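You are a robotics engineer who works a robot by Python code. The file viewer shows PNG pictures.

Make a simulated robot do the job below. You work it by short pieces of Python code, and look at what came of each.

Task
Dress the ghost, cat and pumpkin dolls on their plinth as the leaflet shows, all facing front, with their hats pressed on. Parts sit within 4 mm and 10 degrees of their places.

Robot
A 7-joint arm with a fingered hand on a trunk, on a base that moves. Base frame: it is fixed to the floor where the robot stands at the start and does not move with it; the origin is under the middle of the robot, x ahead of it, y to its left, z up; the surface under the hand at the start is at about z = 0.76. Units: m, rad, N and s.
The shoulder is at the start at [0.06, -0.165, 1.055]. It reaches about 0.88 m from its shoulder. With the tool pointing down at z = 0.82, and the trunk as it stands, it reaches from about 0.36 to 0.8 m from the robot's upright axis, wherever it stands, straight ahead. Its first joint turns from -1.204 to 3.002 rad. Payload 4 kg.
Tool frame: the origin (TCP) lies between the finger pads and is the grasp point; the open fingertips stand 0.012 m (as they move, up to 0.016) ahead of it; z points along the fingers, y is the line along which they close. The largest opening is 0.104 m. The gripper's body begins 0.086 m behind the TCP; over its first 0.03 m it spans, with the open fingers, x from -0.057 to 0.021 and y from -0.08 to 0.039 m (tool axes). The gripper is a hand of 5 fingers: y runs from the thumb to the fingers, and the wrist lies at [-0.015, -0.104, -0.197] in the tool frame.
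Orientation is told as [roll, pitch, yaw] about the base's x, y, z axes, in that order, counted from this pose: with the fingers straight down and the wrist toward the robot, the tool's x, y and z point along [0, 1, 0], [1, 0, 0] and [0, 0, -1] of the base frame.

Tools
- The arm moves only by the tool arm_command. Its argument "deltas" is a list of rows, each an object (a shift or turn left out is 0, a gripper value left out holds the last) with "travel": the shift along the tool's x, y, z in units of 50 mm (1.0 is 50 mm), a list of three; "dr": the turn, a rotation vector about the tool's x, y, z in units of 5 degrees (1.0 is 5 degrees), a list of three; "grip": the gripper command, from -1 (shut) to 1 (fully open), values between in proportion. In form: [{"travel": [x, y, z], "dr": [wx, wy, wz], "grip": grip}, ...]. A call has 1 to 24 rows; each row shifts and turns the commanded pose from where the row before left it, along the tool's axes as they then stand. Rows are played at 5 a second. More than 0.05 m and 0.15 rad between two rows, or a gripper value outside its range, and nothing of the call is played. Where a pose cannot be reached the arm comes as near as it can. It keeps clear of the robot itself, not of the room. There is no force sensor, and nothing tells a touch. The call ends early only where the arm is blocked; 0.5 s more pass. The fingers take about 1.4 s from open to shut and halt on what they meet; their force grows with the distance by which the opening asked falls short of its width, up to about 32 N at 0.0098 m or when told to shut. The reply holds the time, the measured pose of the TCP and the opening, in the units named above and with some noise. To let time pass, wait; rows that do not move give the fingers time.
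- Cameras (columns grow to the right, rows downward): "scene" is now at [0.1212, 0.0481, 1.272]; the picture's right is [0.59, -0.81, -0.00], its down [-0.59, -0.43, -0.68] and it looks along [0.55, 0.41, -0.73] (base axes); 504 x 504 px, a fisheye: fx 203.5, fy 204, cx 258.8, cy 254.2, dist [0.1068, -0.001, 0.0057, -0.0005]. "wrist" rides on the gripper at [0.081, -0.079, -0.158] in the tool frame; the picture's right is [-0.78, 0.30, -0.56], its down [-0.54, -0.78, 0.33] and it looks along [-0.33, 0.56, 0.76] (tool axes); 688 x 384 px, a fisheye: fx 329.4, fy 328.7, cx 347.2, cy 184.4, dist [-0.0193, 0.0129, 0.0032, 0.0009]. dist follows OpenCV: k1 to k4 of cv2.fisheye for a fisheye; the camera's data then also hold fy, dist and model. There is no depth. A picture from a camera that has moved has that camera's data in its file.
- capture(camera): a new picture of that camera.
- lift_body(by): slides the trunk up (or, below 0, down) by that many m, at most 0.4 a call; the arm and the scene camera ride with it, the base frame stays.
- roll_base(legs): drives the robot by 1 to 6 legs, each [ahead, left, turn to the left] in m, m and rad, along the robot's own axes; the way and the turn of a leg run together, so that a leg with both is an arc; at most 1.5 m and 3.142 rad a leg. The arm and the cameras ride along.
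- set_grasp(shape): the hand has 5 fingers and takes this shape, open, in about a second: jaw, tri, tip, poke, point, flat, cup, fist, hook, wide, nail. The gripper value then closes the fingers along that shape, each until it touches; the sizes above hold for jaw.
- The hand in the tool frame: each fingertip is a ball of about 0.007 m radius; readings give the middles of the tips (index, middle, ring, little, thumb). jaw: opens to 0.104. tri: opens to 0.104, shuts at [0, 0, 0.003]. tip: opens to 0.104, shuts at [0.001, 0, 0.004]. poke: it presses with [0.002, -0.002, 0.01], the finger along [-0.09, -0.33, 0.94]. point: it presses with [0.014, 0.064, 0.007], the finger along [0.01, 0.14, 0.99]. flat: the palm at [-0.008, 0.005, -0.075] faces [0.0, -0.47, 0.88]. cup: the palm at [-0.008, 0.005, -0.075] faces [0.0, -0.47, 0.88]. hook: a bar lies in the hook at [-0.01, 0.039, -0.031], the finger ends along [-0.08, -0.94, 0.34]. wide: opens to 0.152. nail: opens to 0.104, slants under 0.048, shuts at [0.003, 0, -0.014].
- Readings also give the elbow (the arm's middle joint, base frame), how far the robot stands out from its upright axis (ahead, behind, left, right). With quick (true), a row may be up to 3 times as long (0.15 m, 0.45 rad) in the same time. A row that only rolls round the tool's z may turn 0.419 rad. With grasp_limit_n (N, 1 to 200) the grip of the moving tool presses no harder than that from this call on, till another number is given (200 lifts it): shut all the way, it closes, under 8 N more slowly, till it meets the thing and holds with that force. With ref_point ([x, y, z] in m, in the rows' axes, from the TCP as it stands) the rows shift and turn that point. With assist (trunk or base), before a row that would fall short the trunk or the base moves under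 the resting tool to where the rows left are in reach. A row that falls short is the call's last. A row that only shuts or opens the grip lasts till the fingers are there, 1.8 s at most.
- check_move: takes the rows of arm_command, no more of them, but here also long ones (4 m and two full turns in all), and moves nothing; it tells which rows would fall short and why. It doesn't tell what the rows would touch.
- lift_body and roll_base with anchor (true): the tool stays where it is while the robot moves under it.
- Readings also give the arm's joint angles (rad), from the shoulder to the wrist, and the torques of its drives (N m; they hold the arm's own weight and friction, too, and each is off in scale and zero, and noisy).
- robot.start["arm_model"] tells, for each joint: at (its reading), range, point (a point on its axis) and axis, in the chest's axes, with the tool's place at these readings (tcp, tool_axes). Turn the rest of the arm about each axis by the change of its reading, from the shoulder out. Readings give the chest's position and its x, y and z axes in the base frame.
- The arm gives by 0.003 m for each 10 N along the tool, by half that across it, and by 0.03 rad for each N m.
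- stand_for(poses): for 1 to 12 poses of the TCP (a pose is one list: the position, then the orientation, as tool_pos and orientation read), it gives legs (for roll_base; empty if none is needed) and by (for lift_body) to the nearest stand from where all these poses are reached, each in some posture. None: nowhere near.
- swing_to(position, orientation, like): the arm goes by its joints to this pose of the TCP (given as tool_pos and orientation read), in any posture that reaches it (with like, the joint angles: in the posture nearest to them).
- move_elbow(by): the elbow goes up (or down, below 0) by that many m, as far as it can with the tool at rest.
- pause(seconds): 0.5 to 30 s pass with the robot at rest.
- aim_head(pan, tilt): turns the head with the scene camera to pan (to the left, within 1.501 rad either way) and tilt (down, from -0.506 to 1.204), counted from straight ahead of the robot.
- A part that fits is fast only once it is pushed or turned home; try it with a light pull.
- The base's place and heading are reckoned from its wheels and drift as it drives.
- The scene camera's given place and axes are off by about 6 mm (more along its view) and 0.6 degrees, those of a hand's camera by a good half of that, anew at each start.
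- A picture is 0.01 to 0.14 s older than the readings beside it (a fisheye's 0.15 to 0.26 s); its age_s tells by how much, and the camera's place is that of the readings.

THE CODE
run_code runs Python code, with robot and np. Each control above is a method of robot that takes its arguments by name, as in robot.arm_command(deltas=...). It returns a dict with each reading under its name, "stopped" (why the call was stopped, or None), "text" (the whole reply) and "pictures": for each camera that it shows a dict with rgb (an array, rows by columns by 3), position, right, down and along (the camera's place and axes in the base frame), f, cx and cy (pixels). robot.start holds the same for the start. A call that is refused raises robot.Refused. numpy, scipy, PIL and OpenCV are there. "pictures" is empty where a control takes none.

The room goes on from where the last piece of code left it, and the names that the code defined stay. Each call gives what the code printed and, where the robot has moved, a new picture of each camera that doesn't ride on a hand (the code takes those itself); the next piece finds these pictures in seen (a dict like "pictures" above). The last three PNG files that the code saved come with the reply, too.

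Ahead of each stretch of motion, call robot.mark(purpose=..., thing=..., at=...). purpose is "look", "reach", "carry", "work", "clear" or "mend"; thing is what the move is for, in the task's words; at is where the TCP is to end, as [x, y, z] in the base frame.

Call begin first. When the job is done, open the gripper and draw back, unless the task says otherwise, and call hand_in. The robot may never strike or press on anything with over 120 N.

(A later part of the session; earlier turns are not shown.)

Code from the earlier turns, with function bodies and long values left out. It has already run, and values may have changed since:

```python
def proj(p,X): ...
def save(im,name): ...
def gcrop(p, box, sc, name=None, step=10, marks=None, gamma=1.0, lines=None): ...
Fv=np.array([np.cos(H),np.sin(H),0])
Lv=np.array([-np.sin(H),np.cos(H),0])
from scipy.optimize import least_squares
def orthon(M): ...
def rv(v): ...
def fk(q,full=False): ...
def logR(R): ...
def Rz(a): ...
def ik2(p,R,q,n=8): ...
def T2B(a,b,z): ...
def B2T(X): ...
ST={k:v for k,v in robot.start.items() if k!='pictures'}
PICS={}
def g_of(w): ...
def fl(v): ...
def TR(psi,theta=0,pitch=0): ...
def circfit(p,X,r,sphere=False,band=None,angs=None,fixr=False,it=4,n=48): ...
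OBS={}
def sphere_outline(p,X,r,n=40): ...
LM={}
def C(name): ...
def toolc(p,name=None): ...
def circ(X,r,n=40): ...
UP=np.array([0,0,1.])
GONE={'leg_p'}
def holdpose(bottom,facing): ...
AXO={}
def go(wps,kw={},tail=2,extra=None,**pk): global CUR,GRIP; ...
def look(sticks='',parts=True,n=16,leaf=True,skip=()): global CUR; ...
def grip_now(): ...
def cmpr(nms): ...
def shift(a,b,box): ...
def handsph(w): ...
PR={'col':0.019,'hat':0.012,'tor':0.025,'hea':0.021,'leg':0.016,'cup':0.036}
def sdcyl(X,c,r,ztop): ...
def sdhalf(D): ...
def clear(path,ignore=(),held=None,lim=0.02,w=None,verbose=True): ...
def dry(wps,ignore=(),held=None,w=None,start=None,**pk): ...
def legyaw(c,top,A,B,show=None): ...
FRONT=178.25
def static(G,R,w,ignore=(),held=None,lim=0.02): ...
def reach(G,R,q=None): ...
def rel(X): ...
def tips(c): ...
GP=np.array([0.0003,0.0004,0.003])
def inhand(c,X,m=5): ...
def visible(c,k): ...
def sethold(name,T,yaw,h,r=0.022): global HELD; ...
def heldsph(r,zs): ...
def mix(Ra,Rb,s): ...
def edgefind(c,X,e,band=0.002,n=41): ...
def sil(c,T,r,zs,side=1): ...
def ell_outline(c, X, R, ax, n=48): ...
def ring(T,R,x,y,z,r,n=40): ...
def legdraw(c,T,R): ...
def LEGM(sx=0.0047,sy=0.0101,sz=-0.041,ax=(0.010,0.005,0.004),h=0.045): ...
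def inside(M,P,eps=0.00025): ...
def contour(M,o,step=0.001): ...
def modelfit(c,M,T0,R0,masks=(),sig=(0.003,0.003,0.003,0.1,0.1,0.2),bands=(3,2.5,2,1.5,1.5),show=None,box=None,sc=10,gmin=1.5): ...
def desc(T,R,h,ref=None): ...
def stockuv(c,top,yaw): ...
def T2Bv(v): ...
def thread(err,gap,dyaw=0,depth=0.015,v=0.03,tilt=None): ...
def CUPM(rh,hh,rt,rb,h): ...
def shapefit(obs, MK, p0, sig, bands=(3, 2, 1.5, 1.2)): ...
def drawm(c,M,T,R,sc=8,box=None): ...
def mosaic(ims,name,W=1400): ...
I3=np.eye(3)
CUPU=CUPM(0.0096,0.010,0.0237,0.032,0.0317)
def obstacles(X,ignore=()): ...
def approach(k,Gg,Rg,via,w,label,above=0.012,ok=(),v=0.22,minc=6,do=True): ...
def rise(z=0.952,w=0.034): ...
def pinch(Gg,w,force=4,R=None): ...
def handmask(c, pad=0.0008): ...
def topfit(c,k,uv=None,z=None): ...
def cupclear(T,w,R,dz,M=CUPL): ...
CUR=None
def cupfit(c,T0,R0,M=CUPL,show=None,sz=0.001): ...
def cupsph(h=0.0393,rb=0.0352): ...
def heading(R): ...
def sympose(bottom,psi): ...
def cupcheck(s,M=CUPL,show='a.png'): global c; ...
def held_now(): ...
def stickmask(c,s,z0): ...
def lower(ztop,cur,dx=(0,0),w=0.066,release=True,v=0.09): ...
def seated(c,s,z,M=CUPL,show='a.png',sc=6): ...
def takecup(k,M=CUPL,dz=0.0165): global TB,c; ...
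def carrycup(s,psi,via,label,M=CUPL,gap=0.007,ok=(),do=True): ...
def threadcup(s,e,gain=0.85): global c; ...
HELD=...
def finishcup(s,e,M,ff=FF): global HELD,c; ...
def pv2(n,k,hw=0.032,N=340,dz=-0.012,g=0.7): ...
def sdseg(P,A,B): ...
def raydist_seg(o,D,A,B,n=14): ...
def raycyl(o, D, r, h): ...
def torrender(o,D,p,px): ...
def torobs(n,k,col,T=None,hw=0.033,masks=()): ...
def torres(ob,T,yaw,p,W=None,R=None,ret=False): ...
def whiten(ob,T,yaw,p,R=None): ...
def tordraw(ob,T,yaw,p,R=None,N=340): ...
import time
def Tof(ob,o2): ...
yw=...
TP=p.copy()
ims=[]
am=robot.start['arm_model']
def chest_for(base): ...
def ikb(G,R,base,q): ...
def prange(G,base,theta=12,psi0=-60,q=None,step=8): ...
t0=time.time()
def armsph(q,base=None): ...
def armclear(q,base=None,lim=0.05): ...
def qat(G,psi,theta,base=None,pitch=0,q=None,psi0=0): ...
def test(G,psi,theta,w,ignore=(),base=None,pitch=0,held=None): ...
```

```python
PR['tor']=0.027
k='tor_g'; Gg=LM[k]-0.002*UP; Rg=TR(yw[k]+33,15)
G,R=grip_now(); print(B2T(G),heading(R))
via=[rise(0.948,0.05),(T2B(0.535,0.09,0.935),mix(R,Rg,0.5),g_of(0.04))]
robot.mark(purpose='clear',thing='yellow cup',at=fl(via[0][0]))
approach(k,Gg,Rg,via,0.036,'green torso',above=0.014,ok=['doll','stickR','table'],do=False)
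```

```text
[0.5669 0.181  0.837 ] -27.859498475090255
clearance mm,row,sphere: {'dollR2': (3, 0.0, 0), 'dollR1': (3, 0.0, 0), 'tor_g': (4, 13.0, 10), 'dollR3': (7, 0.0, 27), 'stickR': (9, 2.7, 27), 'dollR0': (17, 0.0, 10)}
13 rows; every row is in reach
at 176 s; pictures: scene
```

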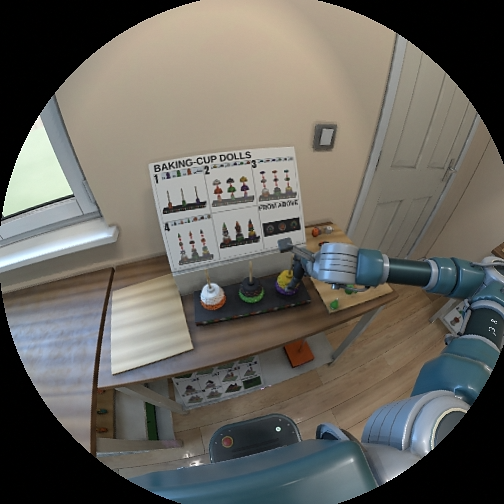

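```python
approach(k,Gg,Rg,via,0.036,'green torso',above=0.016,ok=['doll','stickR','table'])
c=look('LMR'); T=topfit(c,k); print(B2T(T),rel(T))
def torfit(pn,T,yaw,masks=(),tilt=False,sig=(1.5,1.5,0.7,8),R0=None,stilt=3,N=600,p=None):
    p=TP if p is None else p
    ob=torobs(pn,None,None,T=T,masks=masks); x=np.zeros(6); sg=np.r_[sig,[stilt if tilt else 1e-3]*2]; R0=I3 if R0 is None else R0
    g=lambda x:(T+(x[0]*Fv+x[1]*Lv+x[2]*UP)*1e-3,yaw+x[3],rv(np.radians(x[4]*Lv-x[5]*Fv))@R0)
    def f(x): a,b,R=g(x); return np.r_[torres(ob,a,b,p,R=R),4*x/sg]
    for it in range(2):
        a,b,R=g(x); whiten(ob,a,b,p,R)
        def jac(x): r0=f(x); return np.array([(f(x+0.05*np.eye(6)[j])-r0)/0.05 for j in range(6)]).T
        x=least_squares(f,x,jac=jac,max_nfev=6).x
    a,b,R=g(x); torfit.ob=ob; torfit.im=tordraw(ob,a,b,p,R,N); print('torso top',B2T(a),'d',x[:3].round(1),'yaw %.1f'%b,'tilt(a,b)',np.degrees(B2T(R@UP)[:2]).round(1)); return a,b,R
T1,y1,R1=torfit(CUR,T,yw[k],handmask(c,0.0015))
mosaic([torfit.im,gcrop(c,(275,175,405,325),5,gamma=0.7,lines=tips(c))],'a.png'); save(c['rgb'],'b.png')
```

```text
clearance mm,row,sphere: {'dollR2': (3, 0.0, 0), 'dollR1': (3, 0.0, 0), 'tor_g': (6, 13.0, 10), 'dollR3': (7, 0.0, 27), 'stickR': (9, 2.7, 27), 'dollR0': (17, 0.0, 10)}
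13 rows; every row is in reach
rows 16 G at [ 0.5094 -0.0149  0.8046] err mm [-1.  -0.4 -1. ] w 0.0389 q [ 1.73  1.8  -1.92  2.23 -2.28  0.99 -1.75] elbow [ 0.09 -0.11  1.04]
W62 n 7 rms/sig 0.38 pd [ 1.3  0.6  0.4  0.4 -0.8  0.2] sd [0.22 0.24 0.31] out []
[ 0.5105 -0.0145  0.7915] [ -0.3  -0.5 -13.5]
torso top [ 0.5105 -0.0144  0.7916] d [-0.   0.1  0.1] yaw -71.5 tilt(a,b) [-0.  0.]
at 180 s; pictures: scene, a.png, b.png
```

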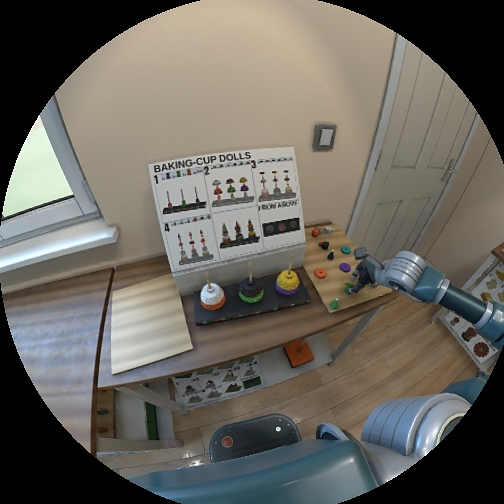

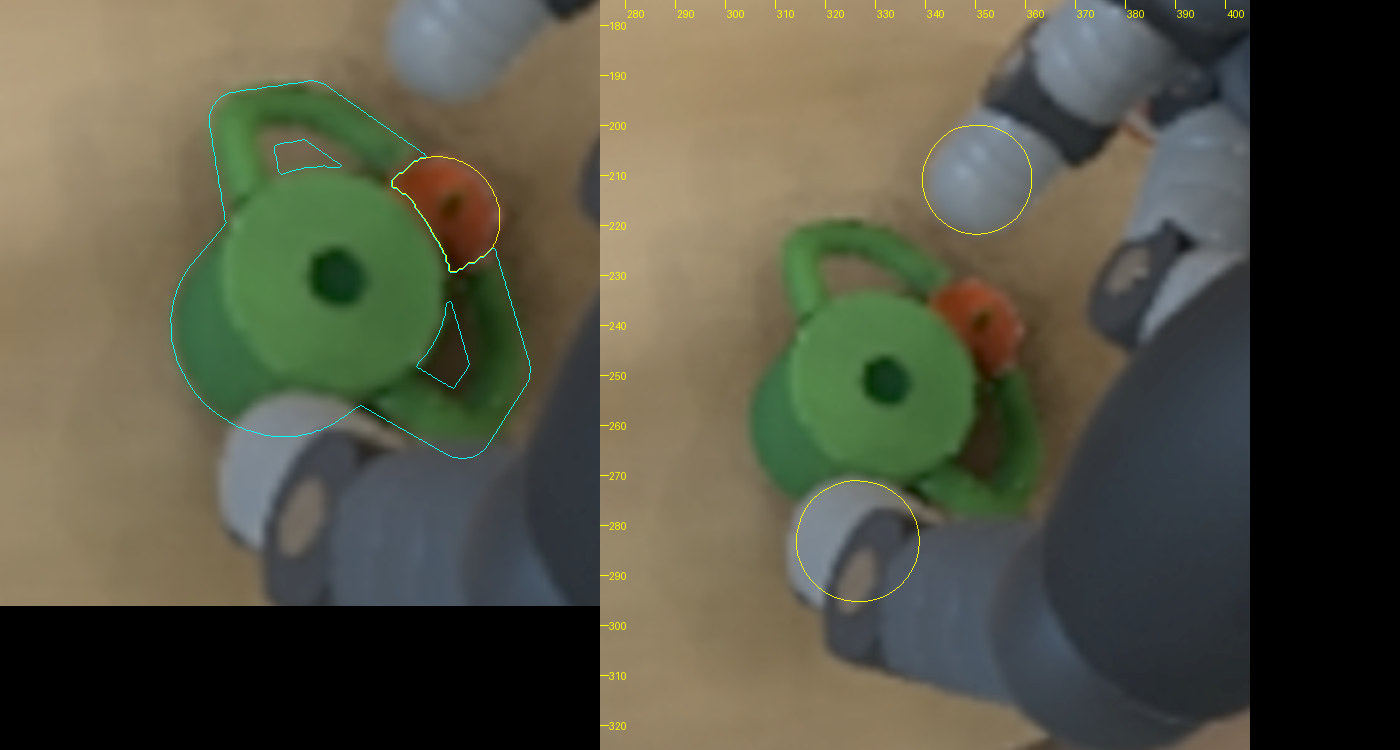

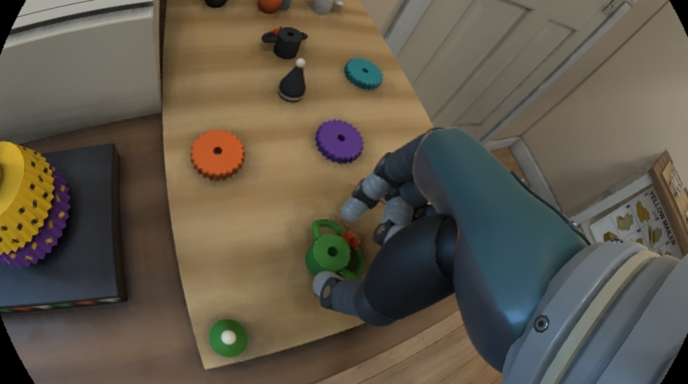

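```python
pinch(T1-0.0025*UP,0.035); GONE.add(k)
c=look(); T2=circfit(c,T1,0.0033)[0]; print('moved',np.round(B2T(T2-T1)*1e3,1),'rel',rel(T2),ST['width'],ST['fingertips'][0],ST['fingertips'][4])
T3,y3,R3=torfit(CUR,T2,y1,handmask(c,0.0015),tilt=True)
mosaic([torfit.im,gcrop(c,(285,185,395,315),6,gamma=0.7,lines=tips(c))],'a.png')
```

```text
rows 5 G at [ 0.5079 -0.0131  0.7903] err mm [-2.5  1.3  1.2] w 0.017 q [ 1.7   1.79 -1.95  2.22 -2.33  0.95 -1.71] elbow [ 0.09 -0.11  1.04]
W63 n 6 rms/sig 0.40 pd [ 1.4 -0.5 -0.4  0.1 -0.2 -0.6] sd [0.22 0.22 0.32] out []
moved [-0.9  0.4  0. ] rel [0.2 0.4 1.7] 0.017 [-0.0003, 0.016, 0.005] [0.0002, -0.0188, 0.0029]
torso top [ 0.5095 -0.0127  0.7918] d [-0.1  1.3  0.2] yaw -74.6 tilt(a,b) [ 1.3 -0.4]
at 181 s; pictures: scene, a.png
```

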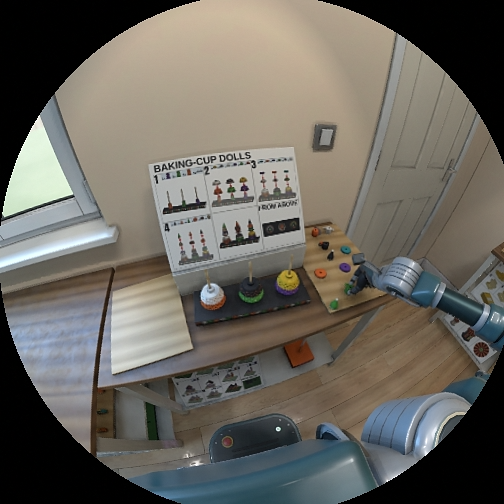

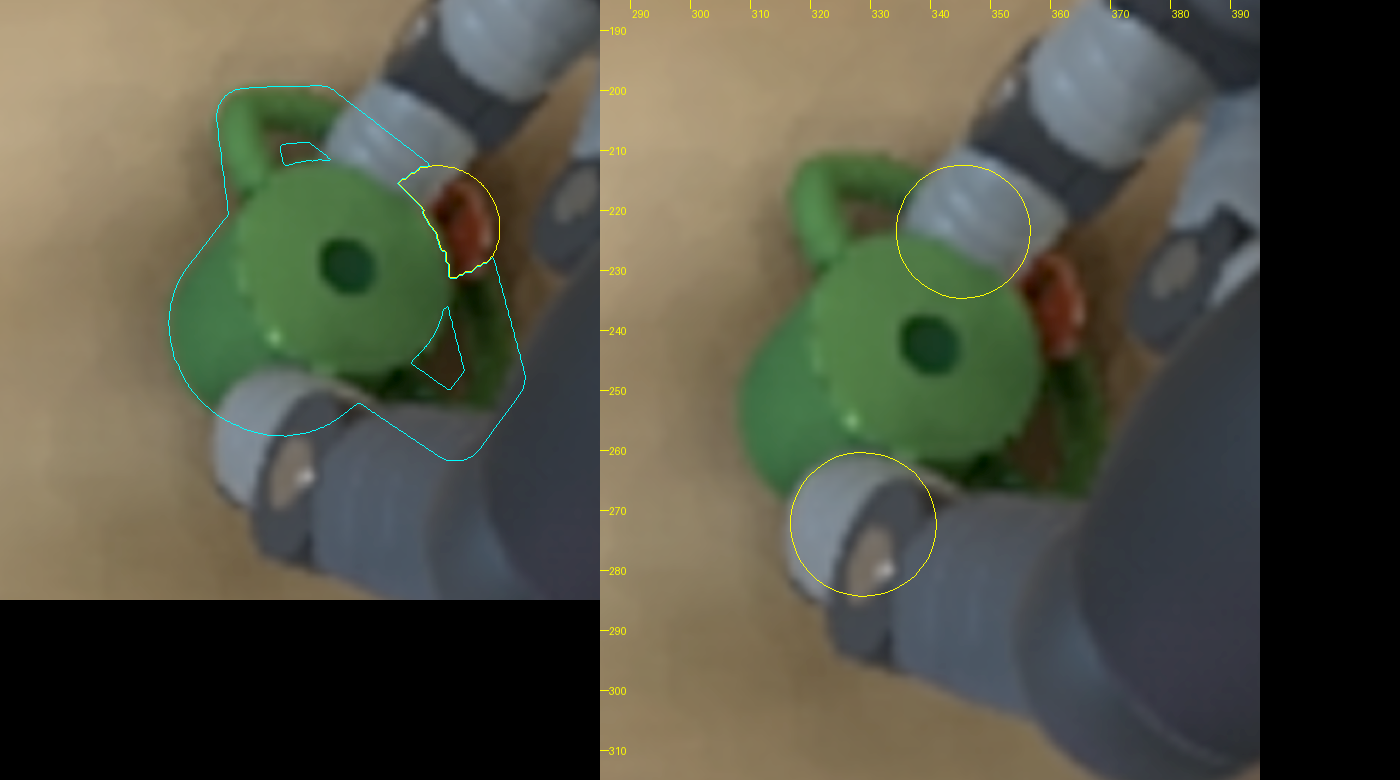

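```python
_contour0=contour; _inside0=inside
def inside(M,P,eps=0.00025):
    o=_inside0([m for m in M if m[0]!='cap'],P,eps)
    for m in M:
        if m[0]=='cap': o|=sdseg(P,m[1],m[2])<m[3]-eps
    return o
def contour(M,o,step=0.001):
    M2=[m for m in M if m[0]!='cap']; P=[];T=[]
    for m in M:
        if m[0]=='cap':
            A,B,r=np.array(m[1]),np.array(m[2]),m[3]; d=(B-A)/np.linalg.norm(B-A); n=np.cross(d,o-A); n/=np.linalg.norm(n); t=np.linspace(0,1,max(3,int(np.linalg.norm(B-A)/step)))[:,None]
            for s in (1,-1): P.append(A+t*(B-A)+s*r*n); T.append(np.tile(d,(len(t),1)))
            M2.append(('ell',*B,(r,r,r)))
    P0,T0=_contour0(M2,o,step)   # its visibility test uses the global inside()
    P=np.vstack([P0]+P); T=np.vstack([T0]+T); d=o-P; d/=np.linalg.norm(d,axis=1)[:,None]
    vis=~inside(M,P[:,None]+np.arange(0,0.05,0.0007)[None,:,None]*d[:,None],0.00012).any(1)
    return P[vis],T[vis]
def TORM(r,h,px,pz,pr,pv,ar,sx,sz,ex,ey,ez,fx,fy,fz,hx,hz):
    M=[('cyl',0,0,-h,0,r,r),('ring',0,0,0,0.0033),('ell',px,0,pz,(pr,pr,pv))]
    for s in (1,-1):
        K=[(sx,s*0.0105,sz),(ex,s*ey,ez),(fx,s*fy,fz),(hx,s*0.006,hz)]; M+=[('cap',a,b,ar) for a,b in zip(K[:-1],K[1:])]
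    return M
tp=np.array([11.8,22.5,21.5,-13.5,6.4,5,2.5,-1,-4.5,5,21.5,-9.3,15.5,18.5,-13.5,21.5,-14.8])*1e-3
RY=lambda y:Rz(np.radians(y+13.3))
OB=[('W62',T1,-71.5),('W0',LM['tor_g'],-71.5),('W16',LM['tor_g'],-71.5),('W5',LM['tor_k'],8),('W62',LM['tor_k'],8),('W3',LM['tor_k'],8),('W5',LM['tor_w'],-31.7)]
for it in range(2):
    ob=[]
    for n,T,y in OB:
        c_=C(n); Tc,Rc=modelfit(c_,TORM(*tp),T,RY(y),handmask(c_,0.0015),sig=(0.001,0.001,0.0002,1e-4,1e-4,0.05),bands=(2,1.5,1.2)); ob.append((c_,Tc,Rc)); 
        if it: print(n,end=' '); desc(Tc,Rc,0.0225,T)
    tp=shapefit(ob,TORM,tp,np.array([.5,1,1,1,.5,.5,.3,1,1,1,1,1,1,1,1,1,1])*1e-3,bands=(1.8,1.3)); print((tp*1e3).round(1))
MT=TORM(*tp)
mosaic([drawm(c_,MT,Tc,Rc,sc=int(2.0*np.linalg.norm(c_['position']-Tc)/0.06)) for c_,Tc,Rc in ob],'a.png')
```

```text
[ 12.2  22.9  22.  -14.7   6.7   4.6   2.5  -1.7  -4.    5.5  22.1  -9.4  16.2  19.  -13.3  22.8 -14.8]
W62 top [ 0.5106 -0.0142  0.7918] tilt(a,b) [-0.  0.] facing 289.0 rms 0.40 | top-ref [0.1 0.2 0.2] bottom-ref [  0.1   0.2 -22.3]
W0 top [ 0.5104 -0.0144  0.7916] tilt(a,b) [-0.  0.] facing 288.2 rms 0.32 | top-ref [-0.1  0.1  0.1] bottom-ref [ -0.1   0.1 -22.4]
W16 top [ 0.5108 -0.0139  0.7916] tilt(a,b) [-0. -0.] facing 287.4 rms 0.25 | top-ref [0.4 0.6 0. ] bottom-ref [  0.4   0.6 -22.5]
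W5 top [ 0.7209 -0.0402  0.7916] tilt(a,b) [0. 0.] facing 8.2 rms 0.29 | top-ref [-0.5 -0.2  0. ] bottom-ref [ -0.5  -0.2 -22.5]
W62 top [ 0.7209 -0.0398  0.7915] tilt(a,b) [0. 0.] facing 9.8 rms 0.29 | top-ref [-0.4  0.2  0. ] bottom-ref [ -0.4   0.2 -22.5]
W3 top [ 0.7212 -0.0401  0.7915] tilt(a,b) [-0. -0.] facing 8.9 rms 0.29 | top-ref [-0.1 -0.1  0. ] bottom-ref [ -0.1  -0.1 -22.5]
W5 top [ 0.8084 -0.1051  0.7916] tilt(a,b) [-0. -0.] facing 328.1 rms 0.42 | top-ref [-0.1  0.   0. ] bottom-ref [ -0.1   0.  -22.5]
[ 12.2  22.9  22.3 -15.2   6.9   4.5   2.5  -2.2  -3.7   5.9  22.4  -9.5  16.3  19.2 -13.4  23.3 -15. ]
at 181 s; pictures: none, as the robot has not moved
```

```python
tp=np.array([12.1,22.9,22.,-14.7,6.6,4.7,2.5,-1.7,-4.,5.5,22.1,-9.4,16.2,19.,-13.3,22.8,-14.8])*1e-3; MT=TORM(*tp); HT=0.023
yw={'tor_g':-71.5,'tor_k':8.8,'tor_w':-31.8}
Tc,Rc=modelfit(c,MT,T2,RY(-73),handmask(c,0.0015),sig=(0.002,0.002,0.0005,0.03,0.03,0.1),show='a.png',sc=10); desc(Tc,Rc,HT,T2); print(rel(Tc))
mosaic([drawm(c_,MT,T_,R_,sc=int(1.1*np.linalg.norm(c_['position']-T_)/0.06)) for c_,T_,R_ in ob],'b.png')
```

```text
top [ 0.5094 -0.0134  0.7925] tilt(a,b) [ 1.2 -4.6] facing 289.1 rms 0.46 | top-ref [-0.2  0.6  0.8] bottom-ref [ -0.7   2.4 -22.1]
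[ 0.5 -0.1  2.5]
at 181 s; pictures: a.png, b.png
```

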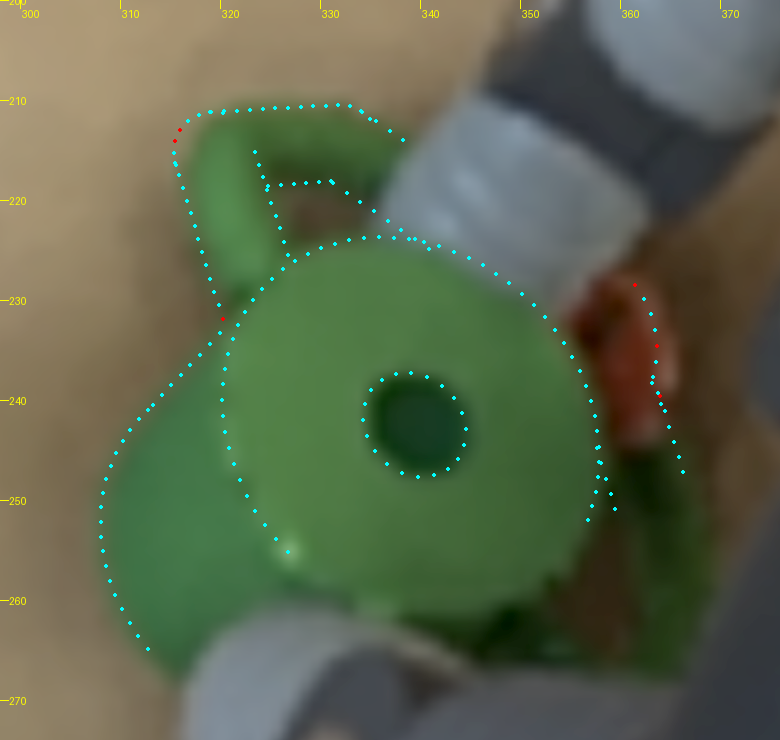

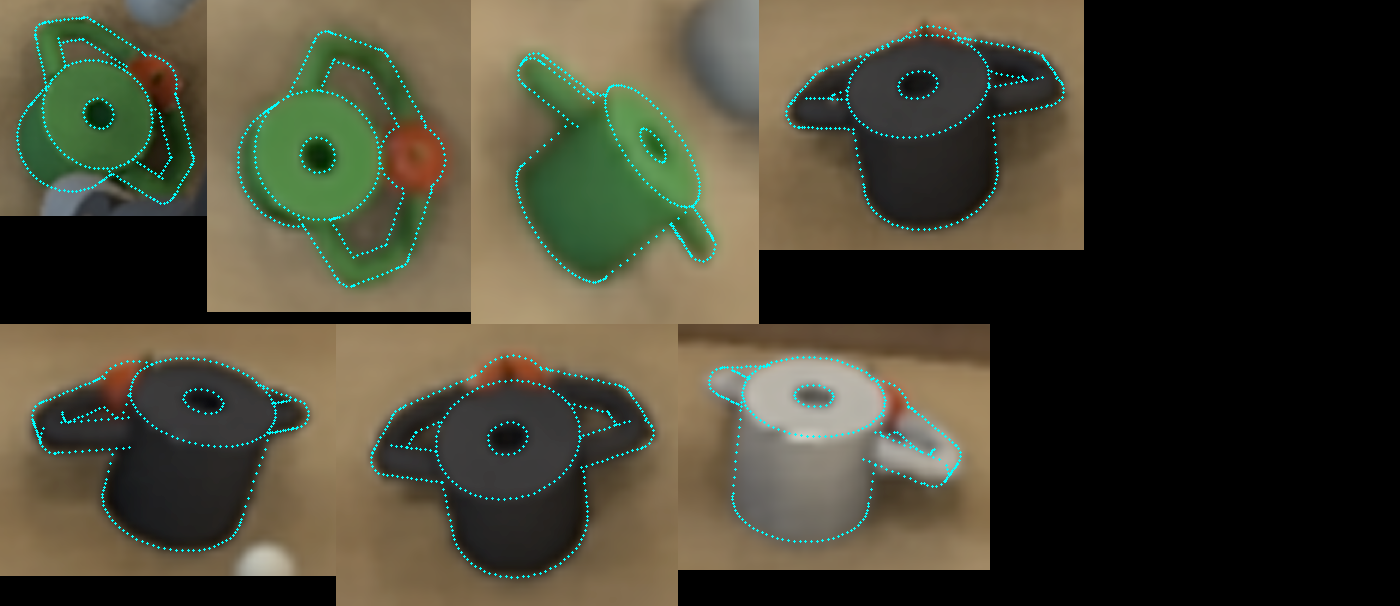

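```python
def sethold2(name,T,R,h,r=0.026):
    global HELD
    t,Rt=toolc(PICS[CUR],CUR); HELD={'name':name,'top':Rt.T@(T-t),'R':Rt.T@R,'h':h,'r':r,'pic':CUR}
def heldfit(M,sticks=(),sig=(0.002,0.002,0.0015,0.04,0.04,0.06),show='a.png',update=True,sc=9,ref=None):
    t,Rt=toolc(PICS[CUR],CUR); c=C(CUR); T0=t+Rt@HELD['top']; R0=Rt@HELD['R']
    Tc,Rc=modelfit(c,M,T0,R0,handmask(c,0.0012)+[stickmask(c,s,T0[2]) for s in sticks],sig=sig,show=show,sc=sc); desc(Tc,Rc,HELD['h'],ref)
    print('  slip',np.round(B2T(Tc-T0)*1e3,1),'rot',np.degrees(B2T(logR(Rc@R0.T))).round(1),'rel',rel(Tc),'w',ST['width'])
    if update: sethold2(HELD['name'],Tc,Rc,HELD['h'],HELD['r'])
    return Tc,Rc
sethold2('tor_g',Tc,Rc,HT)
robot.mark(purpose='carry',thing='green torso',at=fl(np.r_[LM['tipR'][:2],0.872]))
G,R=grip_now(); go([(G+0.025*UP,R,-1)],v=0.08,tail=3)
prev=c; c=look(); Tc,Rc=heldfit(MT); mosaic([gcrop(x,(295,195,385,295),7,gamma=0.7) for x in (prev,c)],'b.png')
```

```text
rows 6 G at [ 0.5076 -0.0147  0.8154] err mm [-1.6 -0.8  0.4] w 0.0166 q [ 1.72  1.81 -1.87  2.24 -2.25  1.01 -1.77] elbow [ 0.09 -0.11  1.04]
W64 n 6 rms/sig 0.32 pd [ 0.6  0.9 -0.2  0.5 -0.2 -0.3] sd [0.25 0.26 0.34] out []
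top [ 0.5083 -0.0131  0.8195] tilt(a,b) [ 2.5 -4.6] facing 289.4 rms 0.45
  slip [-0.3  0.4  1.9] rot [-0.1  1.3  0.5] rel [ 0.6 -0.6  4.4] w 0.0166
at 183 s; pictures: scene, a.png, b.png
```

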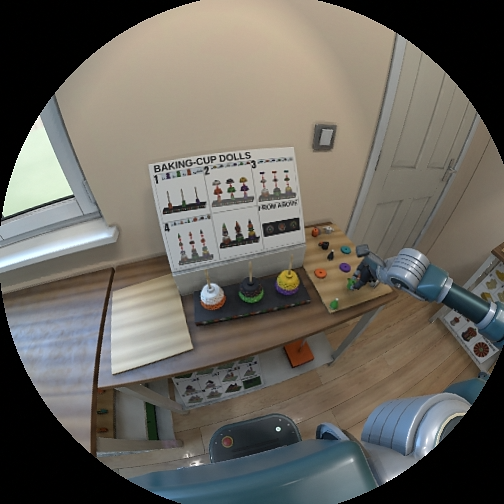

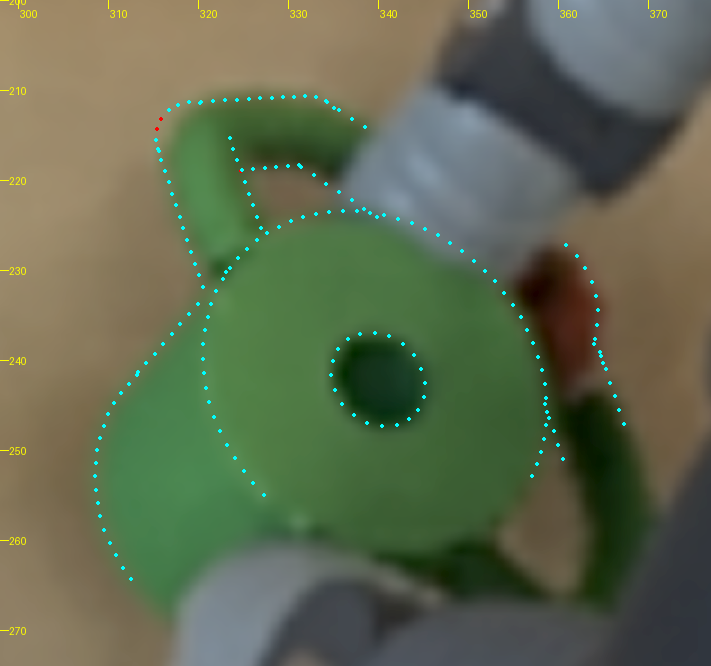

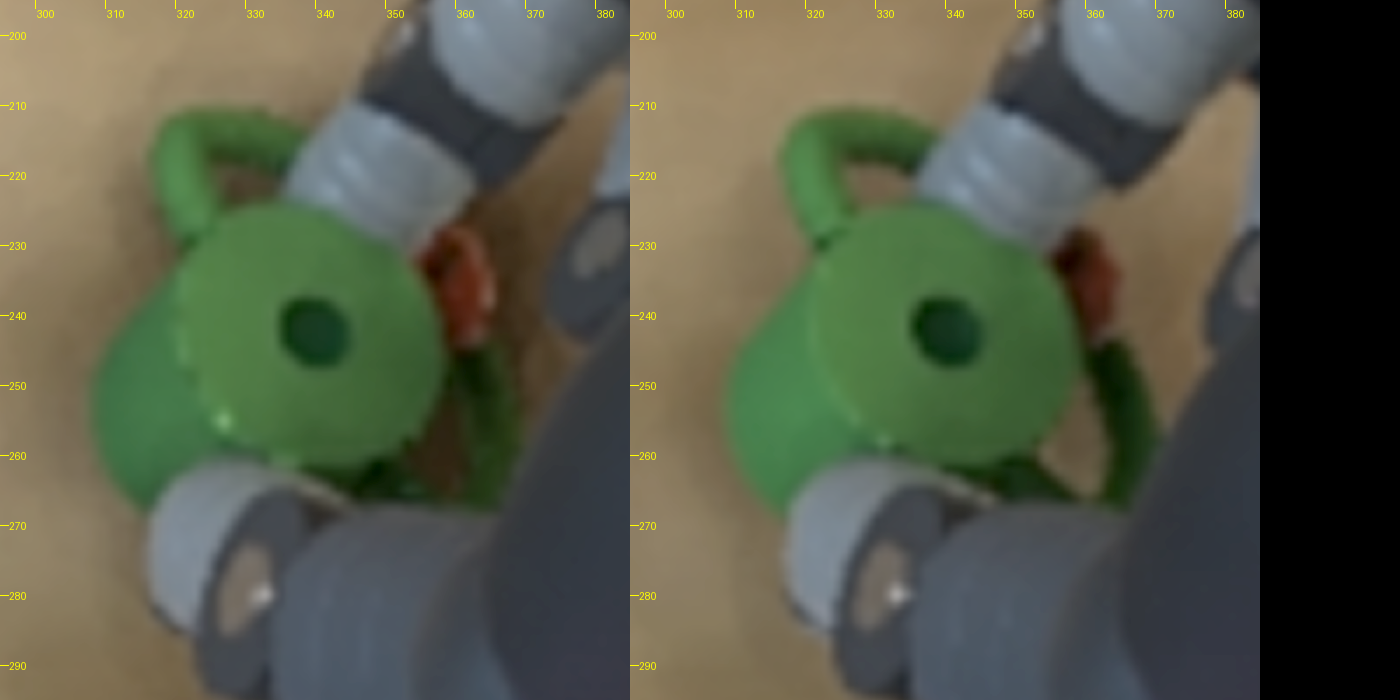

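```python
t,Rt=toolc(PICS['W63'],'W63'); c63=C('W63'); Ta,Ra=modelfit(c63,MT,T2,RY(-73),handmask(c63,0.0015),sig=(0.002,0.002,0.0005,0.03,0.03,0.1))
HELD['top']=Rt.T@(Ta-t); HELD['R']=Rt.T@Ra
SH=(0.001,0.001,0.0002,0.03,0.03,0.05)
Tc,Rc=heldfit(MT,sig=SH,show=None)
def torsph():
    S=[[0,0,-0.006,0.014],[0,0,-0.017,0.014],[0.022,0,-0.014,0.007]]+[[x,s*y,z,0.004] for s in (1,-1) for x,y,z in [(0.0055,0.022,-0.009),(0.016,0.019,-0.013)]]
    S=np.array(S); S[:,:3]=HELD['top']+S[:,:3]@HELD['R'].T; return S
def turnmix(Ra,Rb,s,dpsi):
    # blend with a set total turn about the vertical (deg)
    Rm=Rz(np.radians(-dpsi))@Rb; return Rz(np.radians(dpsi*s))@mix(Ra,Rm,s)
def carry(s,Gp,Rp,dpsi,via,label,held,w,side=None,hi=0.012,ok=(),do=True,zend=0.87,minc=5):
    G0,R=grip_now(); side=-0.04*Lv if side is None else side
    wp=[(v,turnmix(R,Rp,f,dpsi),-1) for v,f in via]+[(Gp+hi*UP+side,turnmix(R,Rp,0.97,dpsi),-1),(Gp+hi*0.9*UP,Rp,-1),(Gp,Rp,-1)]
    o=dry(wp,held=held,w=w,vend=0.2,blend=0.02)
    if not do: return wp
    assert all(x[0]>=minc for kk,x in o.items() if not any(kk.startswith(i) for i in list(ok)+['table'])), 'too close'
    robot.mark(purpose='carry',thing=label,at=fl(np.r_[Gp[:2],zend])); go(wp,vend=0.2,blend=0.02,tail=3)
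Gp,Rp=holdpose(LM['tipR']+0.008*UP,FRONT); G,R=grip_now(); dp=(heading(Rp)-heading(R)+360)%360-360; print(B2T(Gp),heading(Rp),dp,Rp.T@UP)
via=[(G+0.04*UP+0.005*Lv,0.1),(T2B(0.525,0.04,0.925),0.45),(T2B(0.545,0.09,0.96),0.75)]
wp=carry('R',Gp,Rp,dp,via,'green torso',torsph(),0.022,do=False)
```

```text
top [ 0.5087 -0.0138  0.8178] tilt(a,b) [ 2.1 -4.4] facing 289.7 rms 0.45
  slip [ 0.1 -0.3  0.1] rot [-0.2  0.9  0.6] rel [0.3 0.2 2.6] w 0.0166
[0.5671 0.1809 0.9523] -149.86485159411947 -111.34935768764603 [ 0.2184  0.0743 -0.973 ]
clearance mm,row,sphere: {'stickR': (-3, 20.0, 68)}
20 rows; every row is in reach
at 183 s; pictures: scene
```

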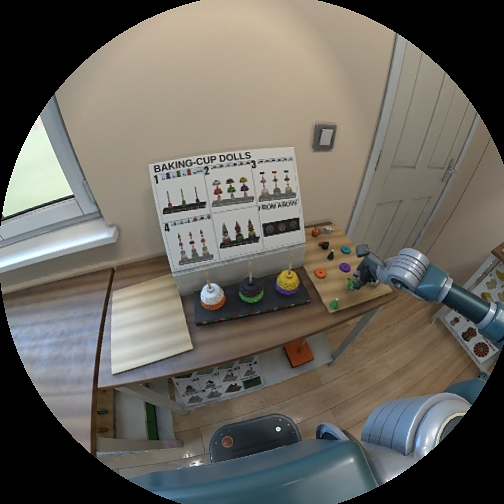

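```python
carry('R',Gp,Rp,dp,via,'green torso',torsph(),0.022,ok=['stickR'])
c=look('LMR'); Tc,Rc=heldfit(MT,sig=SH,ref=LM['tipR']); save(c['rgb'],'b.png')
```

```text
clearance mm,row,sphere: {'stickR': (-3, 20.0, 68)}
20 rows; every row is in reach
rows 23 G at [0.5706 0.1798 0.9522] err mm [ 3.5 -1.1 -0.1] w 0.0143 q [ 2.21  0.44 -2.28  1.56 -0.96  1.99  0.33] elbow [0.41 0.09 1.23]
W65 n 16 rms/sig 0.62 pd [-0.5 -1.  -0.1  0.6  0.1  1.2] sd [0.23 0.17 0.38] out []
top [0.5708 0.1783 0.9548] tilt(a,b) [0.5 0.6] facing 176.0 rms 0.45 | top-ref [ 3.5 -2.3 30.9] bottom-ref [ 3.3 -2.5  7.9]
  slip [ 0.7 -0.3  0. ] rot [-0.8  0.6 -2.5] rel [ 1.  -0.5  2.7] w 0.0143
at 188 s; pictures: scene, a.png, b.png
```

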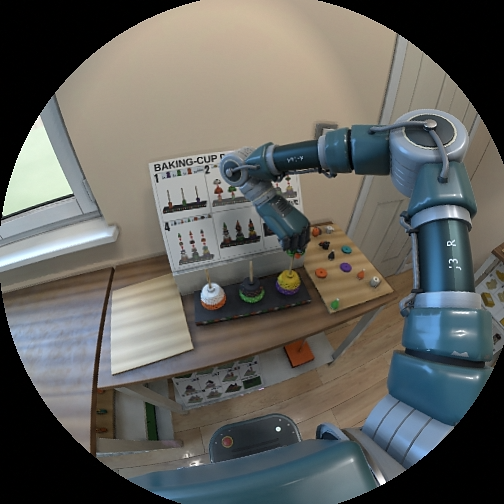

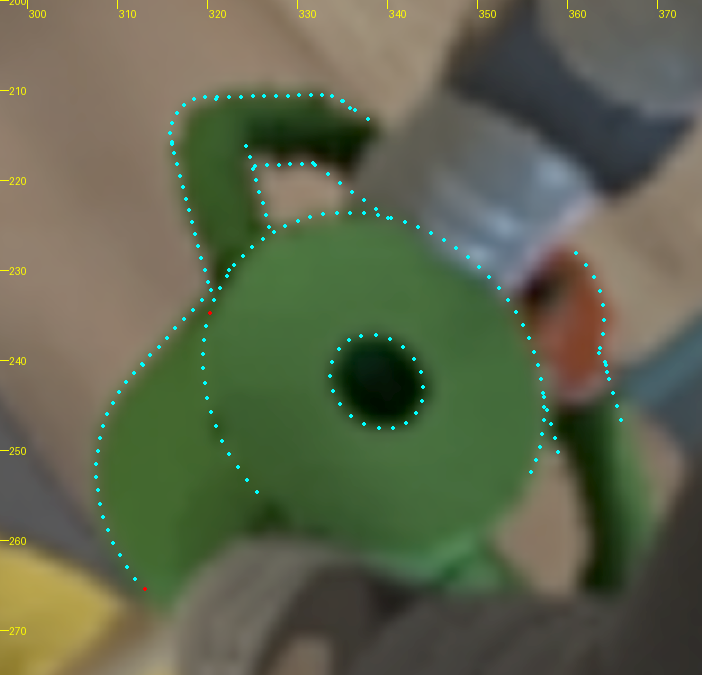

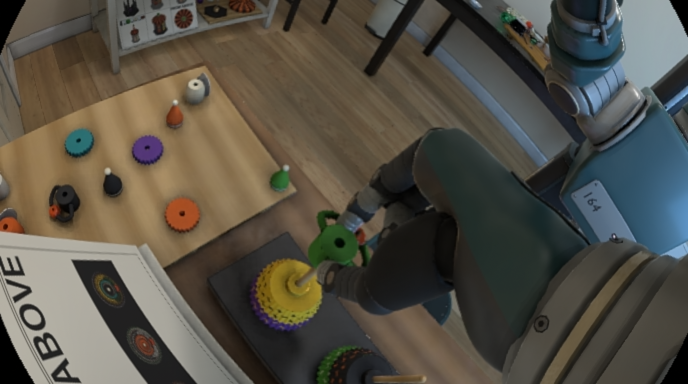

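```python
mosaic([gcrop(C(x),(295,195,385,295),5.1,gamma=0.7) for x in ('W63','W64','W65')]+[gcrop(c,(270,230,350,310),8,gamma=0.7,lines=[(proj(c,circ(np.r_[LM['tipR'][:2],0.8515],0.0096,40)),(0,255,255))]+[(proj(c,np.array([np.r_[LM['tipR'][:2],z] for z in (0.8515,0.924)])+s*0.003*np.cross(UP,LM['tipR']-c['position'])/np.linalg.norm(np.cross(UP,LM['tipR']-c['position']))),(255,0,255)) for s in (1,-1)])],'a.png')
for (a,k_),u in OBS.items():
    if a==CUR and k_ in LM: print(k_,(u-proj(c,LM[k_])).round(2),end='; ')
for s in 'LMR': print(s,[(round(z,3),round(float((u-proj(c,np.r_[LM['tip'+s][:2],z]))@nv),2)) for z,u,nv in AXO.get((CUR,s),[])])
T_=seated(c,'R',0.8515,CUPU,show='b.png'); print(B2T(c['position']-LM['tipR']))
```

```text
col_o [-0.16 -0.27]; col_p [-0.03 -0.17]; col_t [ 0.39 -0.22]; hat_g [-0.39 -0.01]; hat_k [0.14 0.06]; hat_o [ 0.31 -0.32]; head_w [-0.34  0.28]; tor_k [ 0.15 -0.07]; lf1 [-0.09 -0.09]; lf2 [0.09 0.05]; lf5 [-0.    0.11]; lf6 [0.   0.05]; L []
M [(np.float64(0.87), 0.01), (np.float64(0.882), 0.08), (np.float64(0.894), 0.28), (np.float64(0.906), -0.08)]
R []
top [0.5685 0.1811 0.8559] tilt(a,b) [0.4 0.9] facing 346.7 rms 0.41 | top-ref [1.2 0.5 4.4] bottom-ref [ 1.1  0.4 -7.5]
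[0.1042 0.0069 0.198 ]
at 188 s; pictures: a.png, b.png
```

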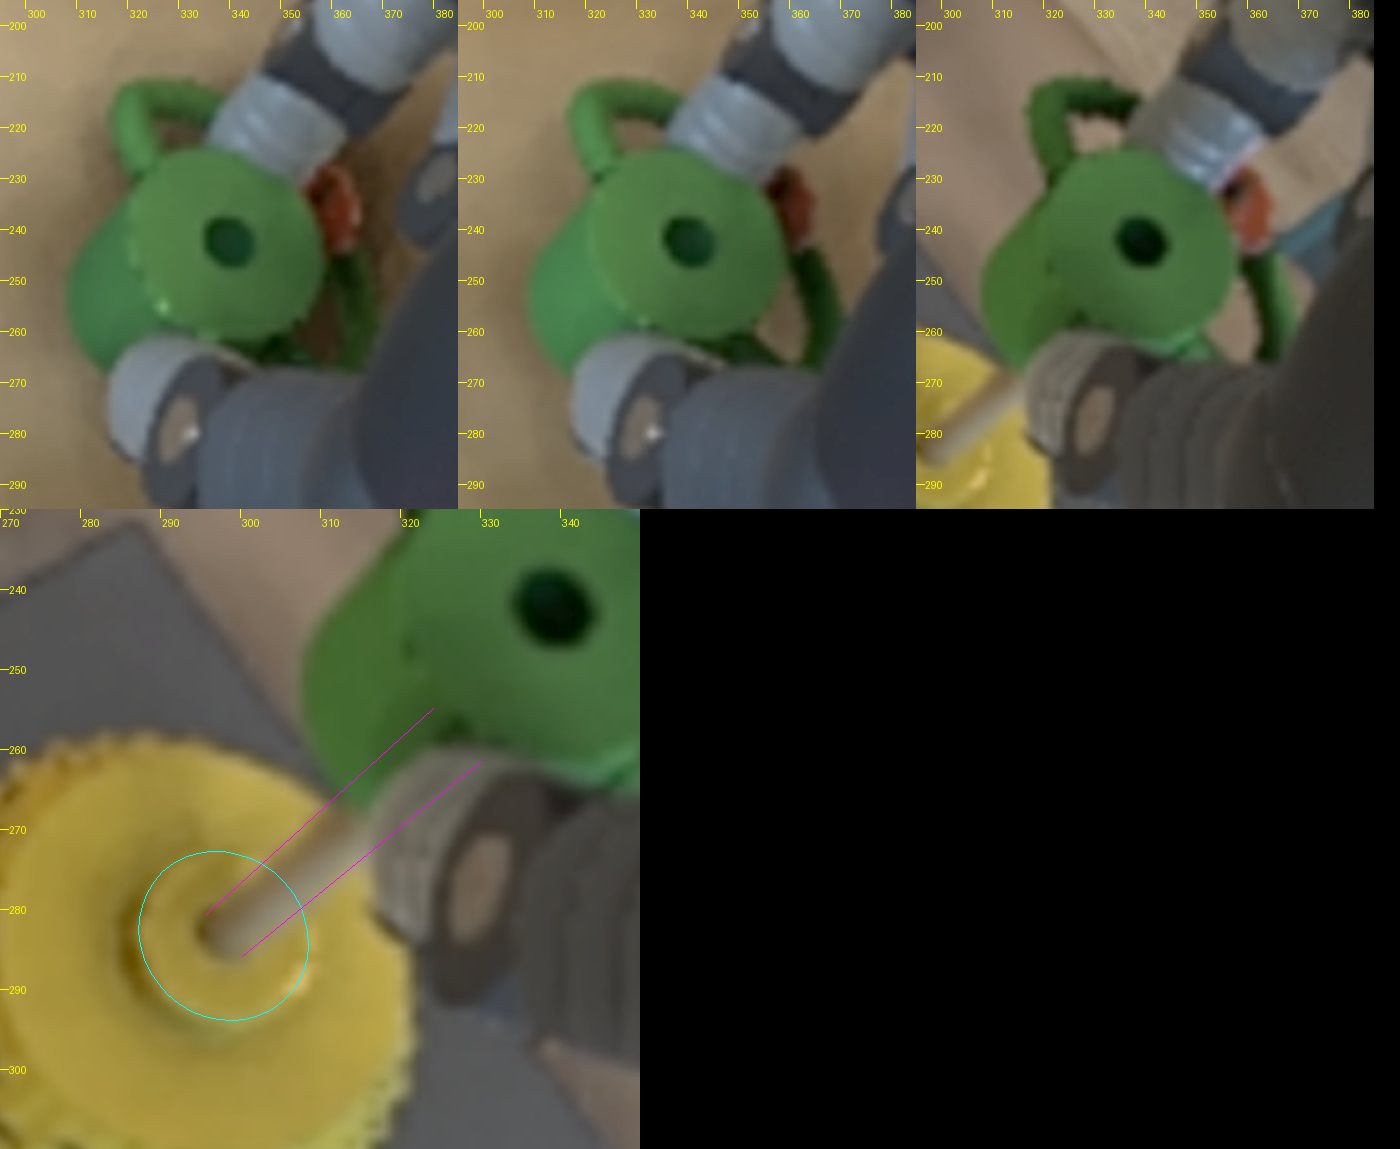

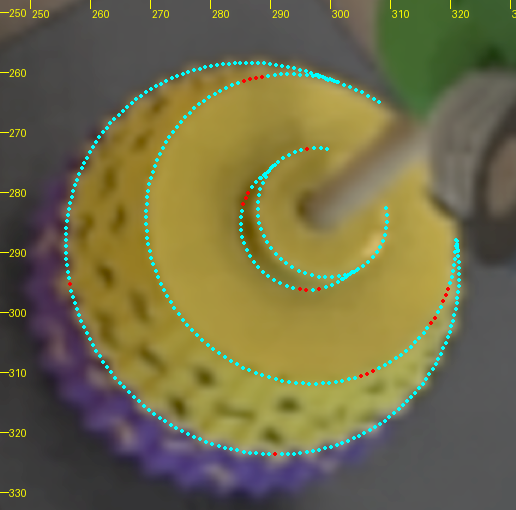

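```python
def align(s,gap=0.004,facing=FRONT,ff=(0,0,0),gain=1.0,sym=False,v=0.04):
    G,R=grip_now(); bot=LM['tip'+s]+gap*UP+T2Bv(*ff) if False else LM['tip'+s]+gap*UP+ff[0]*Fv+ff[1]*Lv+ff[2]*UP
    Gp,Rp=sympose(bot,heading(R)) if sym else holdpose(bot,facing)
    go([(G+gain*(Gp-G),Rp,-1)],v=v,acc=0.1,vend=0.15,w=0.25,blend=0.001,tail=3)
align('R',0.0045)
c=look('LMR'); Tc,Rc=heldfit(MT,sig=SH,ref=LM['tipR']); T_=seated(c,'R',0.8515,CUPU,show=None)
mosaic([gcrop(C(x),(285,195,385,305),7,gamma=0.7) for x in ('W65',CUR)],'b.png')
```

```text
rows 6 G at [0.5675 0.1826 0.9495] err mm [1.1 1.4 0.7] w 0.0147 q [ 2.21  0.45 -2.27  1.59 -0.98  1.98  0.32] elbow [0.41 0.08 1.23]
W66 n 12 rms/sig 0.57 pd [-0.4 -1.8  0.2  0.7 -0.2 -0.9] sd [0.24 0.18 0.38] out []
top [0.5674 0.1811 0.9524] tilt(a,b) [ 1.3 -0.9] facing 180.7 rms 0.45 | top-ref [ 0.1  0.5 28.5] bottom-ref [-0.4  0.9  5.5]
  slip [-0.2  0.5  0.1] rot [1.  0.9 2.7] rel [ 0.4 -0.6  2.7] w 0.0147
top [0.5688 0.1811 0.8562] tilt(a,b) [0.9 0.5] facing 346.7 rms 0.42 | top-ref [1.5 0.6 4.7] bottom-ref [ 1.3  0.5 -7.3]
at 189 s; pictures: scene, a.png, b.png
```

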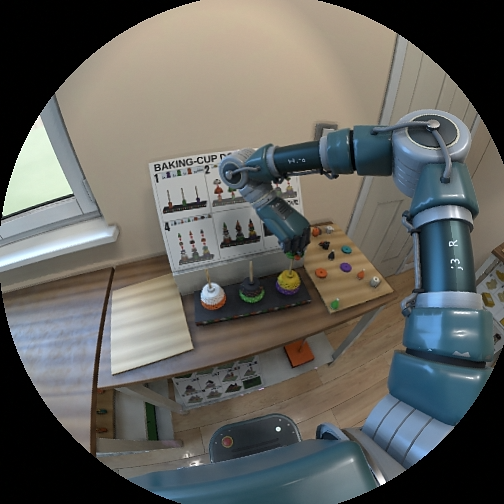

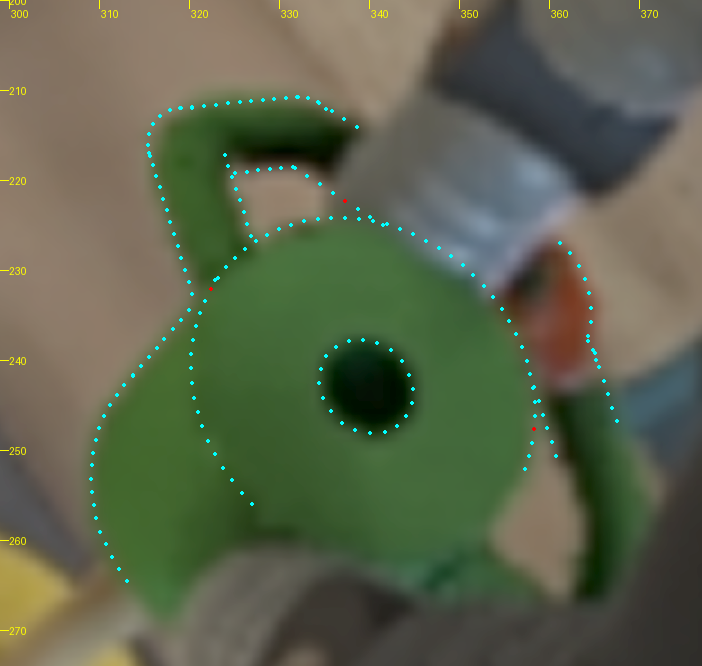

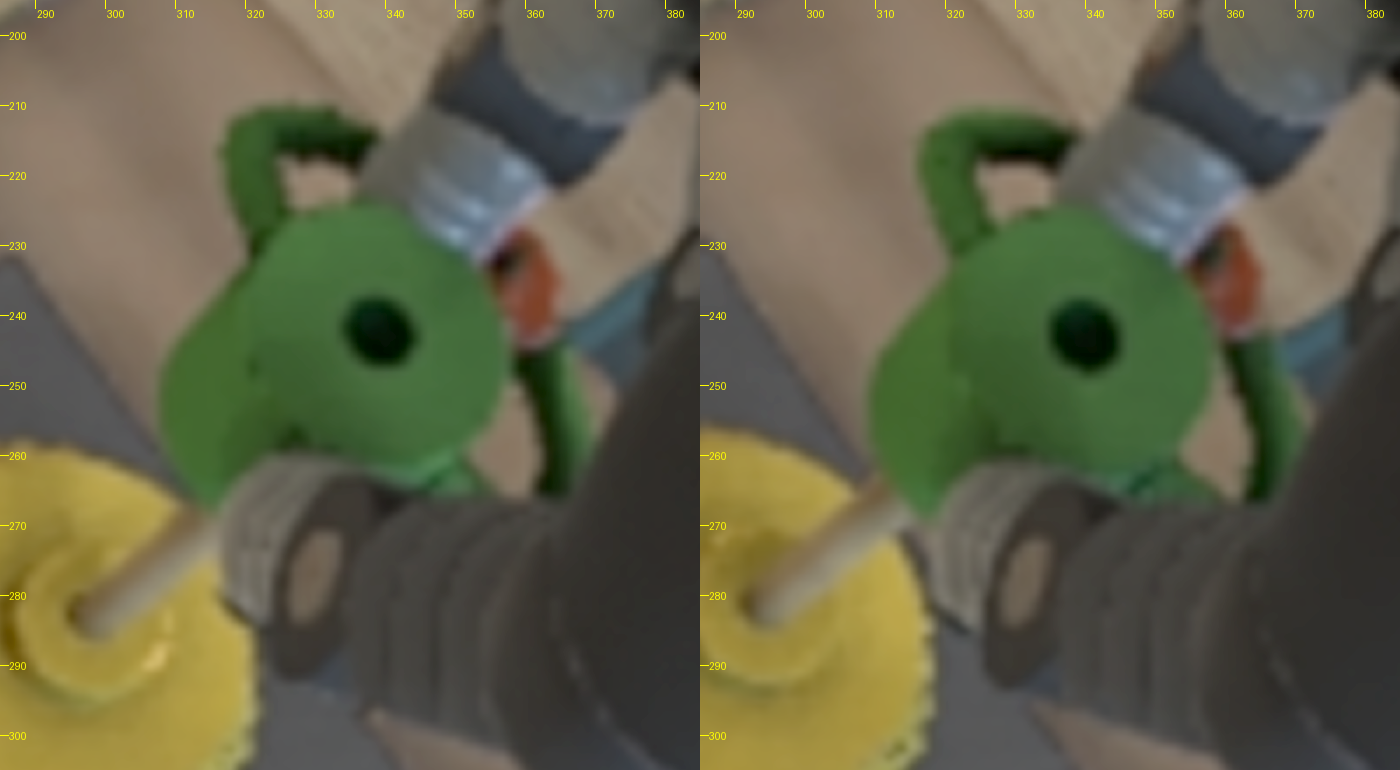

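```python
thread((-0.0003,0.0005),0.0055,dyaw=-1.5,depth=0.026,v=0.03)
prev=c; c=look('LM'); Tc,Rc=heldfit(MT,['R'],sig=(0.002,0.002,0.001,0.05,0.05,0.06),ref=LM['tipR'],update=False)
mosaic([gcrop(x,(285,195,385,305),7,gamma=0.7) for x in (prev,c)],'b.png')
```

```text
rows 9 G at [0.5677 0.1814 0.9167] err mm [ 0.7  0.8 -1.5] w 0.0152 q [ 2.15  0.45 -2.28  1.6  -1.    1.92  0.35] elbow [0.42 0.08 1.22]
W67 n 12 rms/sig 0.73 pd [ 0.4 -1.3  0.1  1.4 -0.4 -0.1] sd [0.2  0.15 0.33] out []
top [0.5687 0.1804 0.9202] tilt(a,b) [-0.8  0.8] facing 178.9 rms 0.42 | top-ref [ 1.4 -0.2 -3.8] bottom-ref [  1.7  -0.5 -26.7]
  slip [0.1 0.2 0.7] rot [-1.6 -1.9 -0.4] rel [ 0.4 -0.8  3.4] w 0.0152
at 191 s; pictures: scene, a.png, b.png
```

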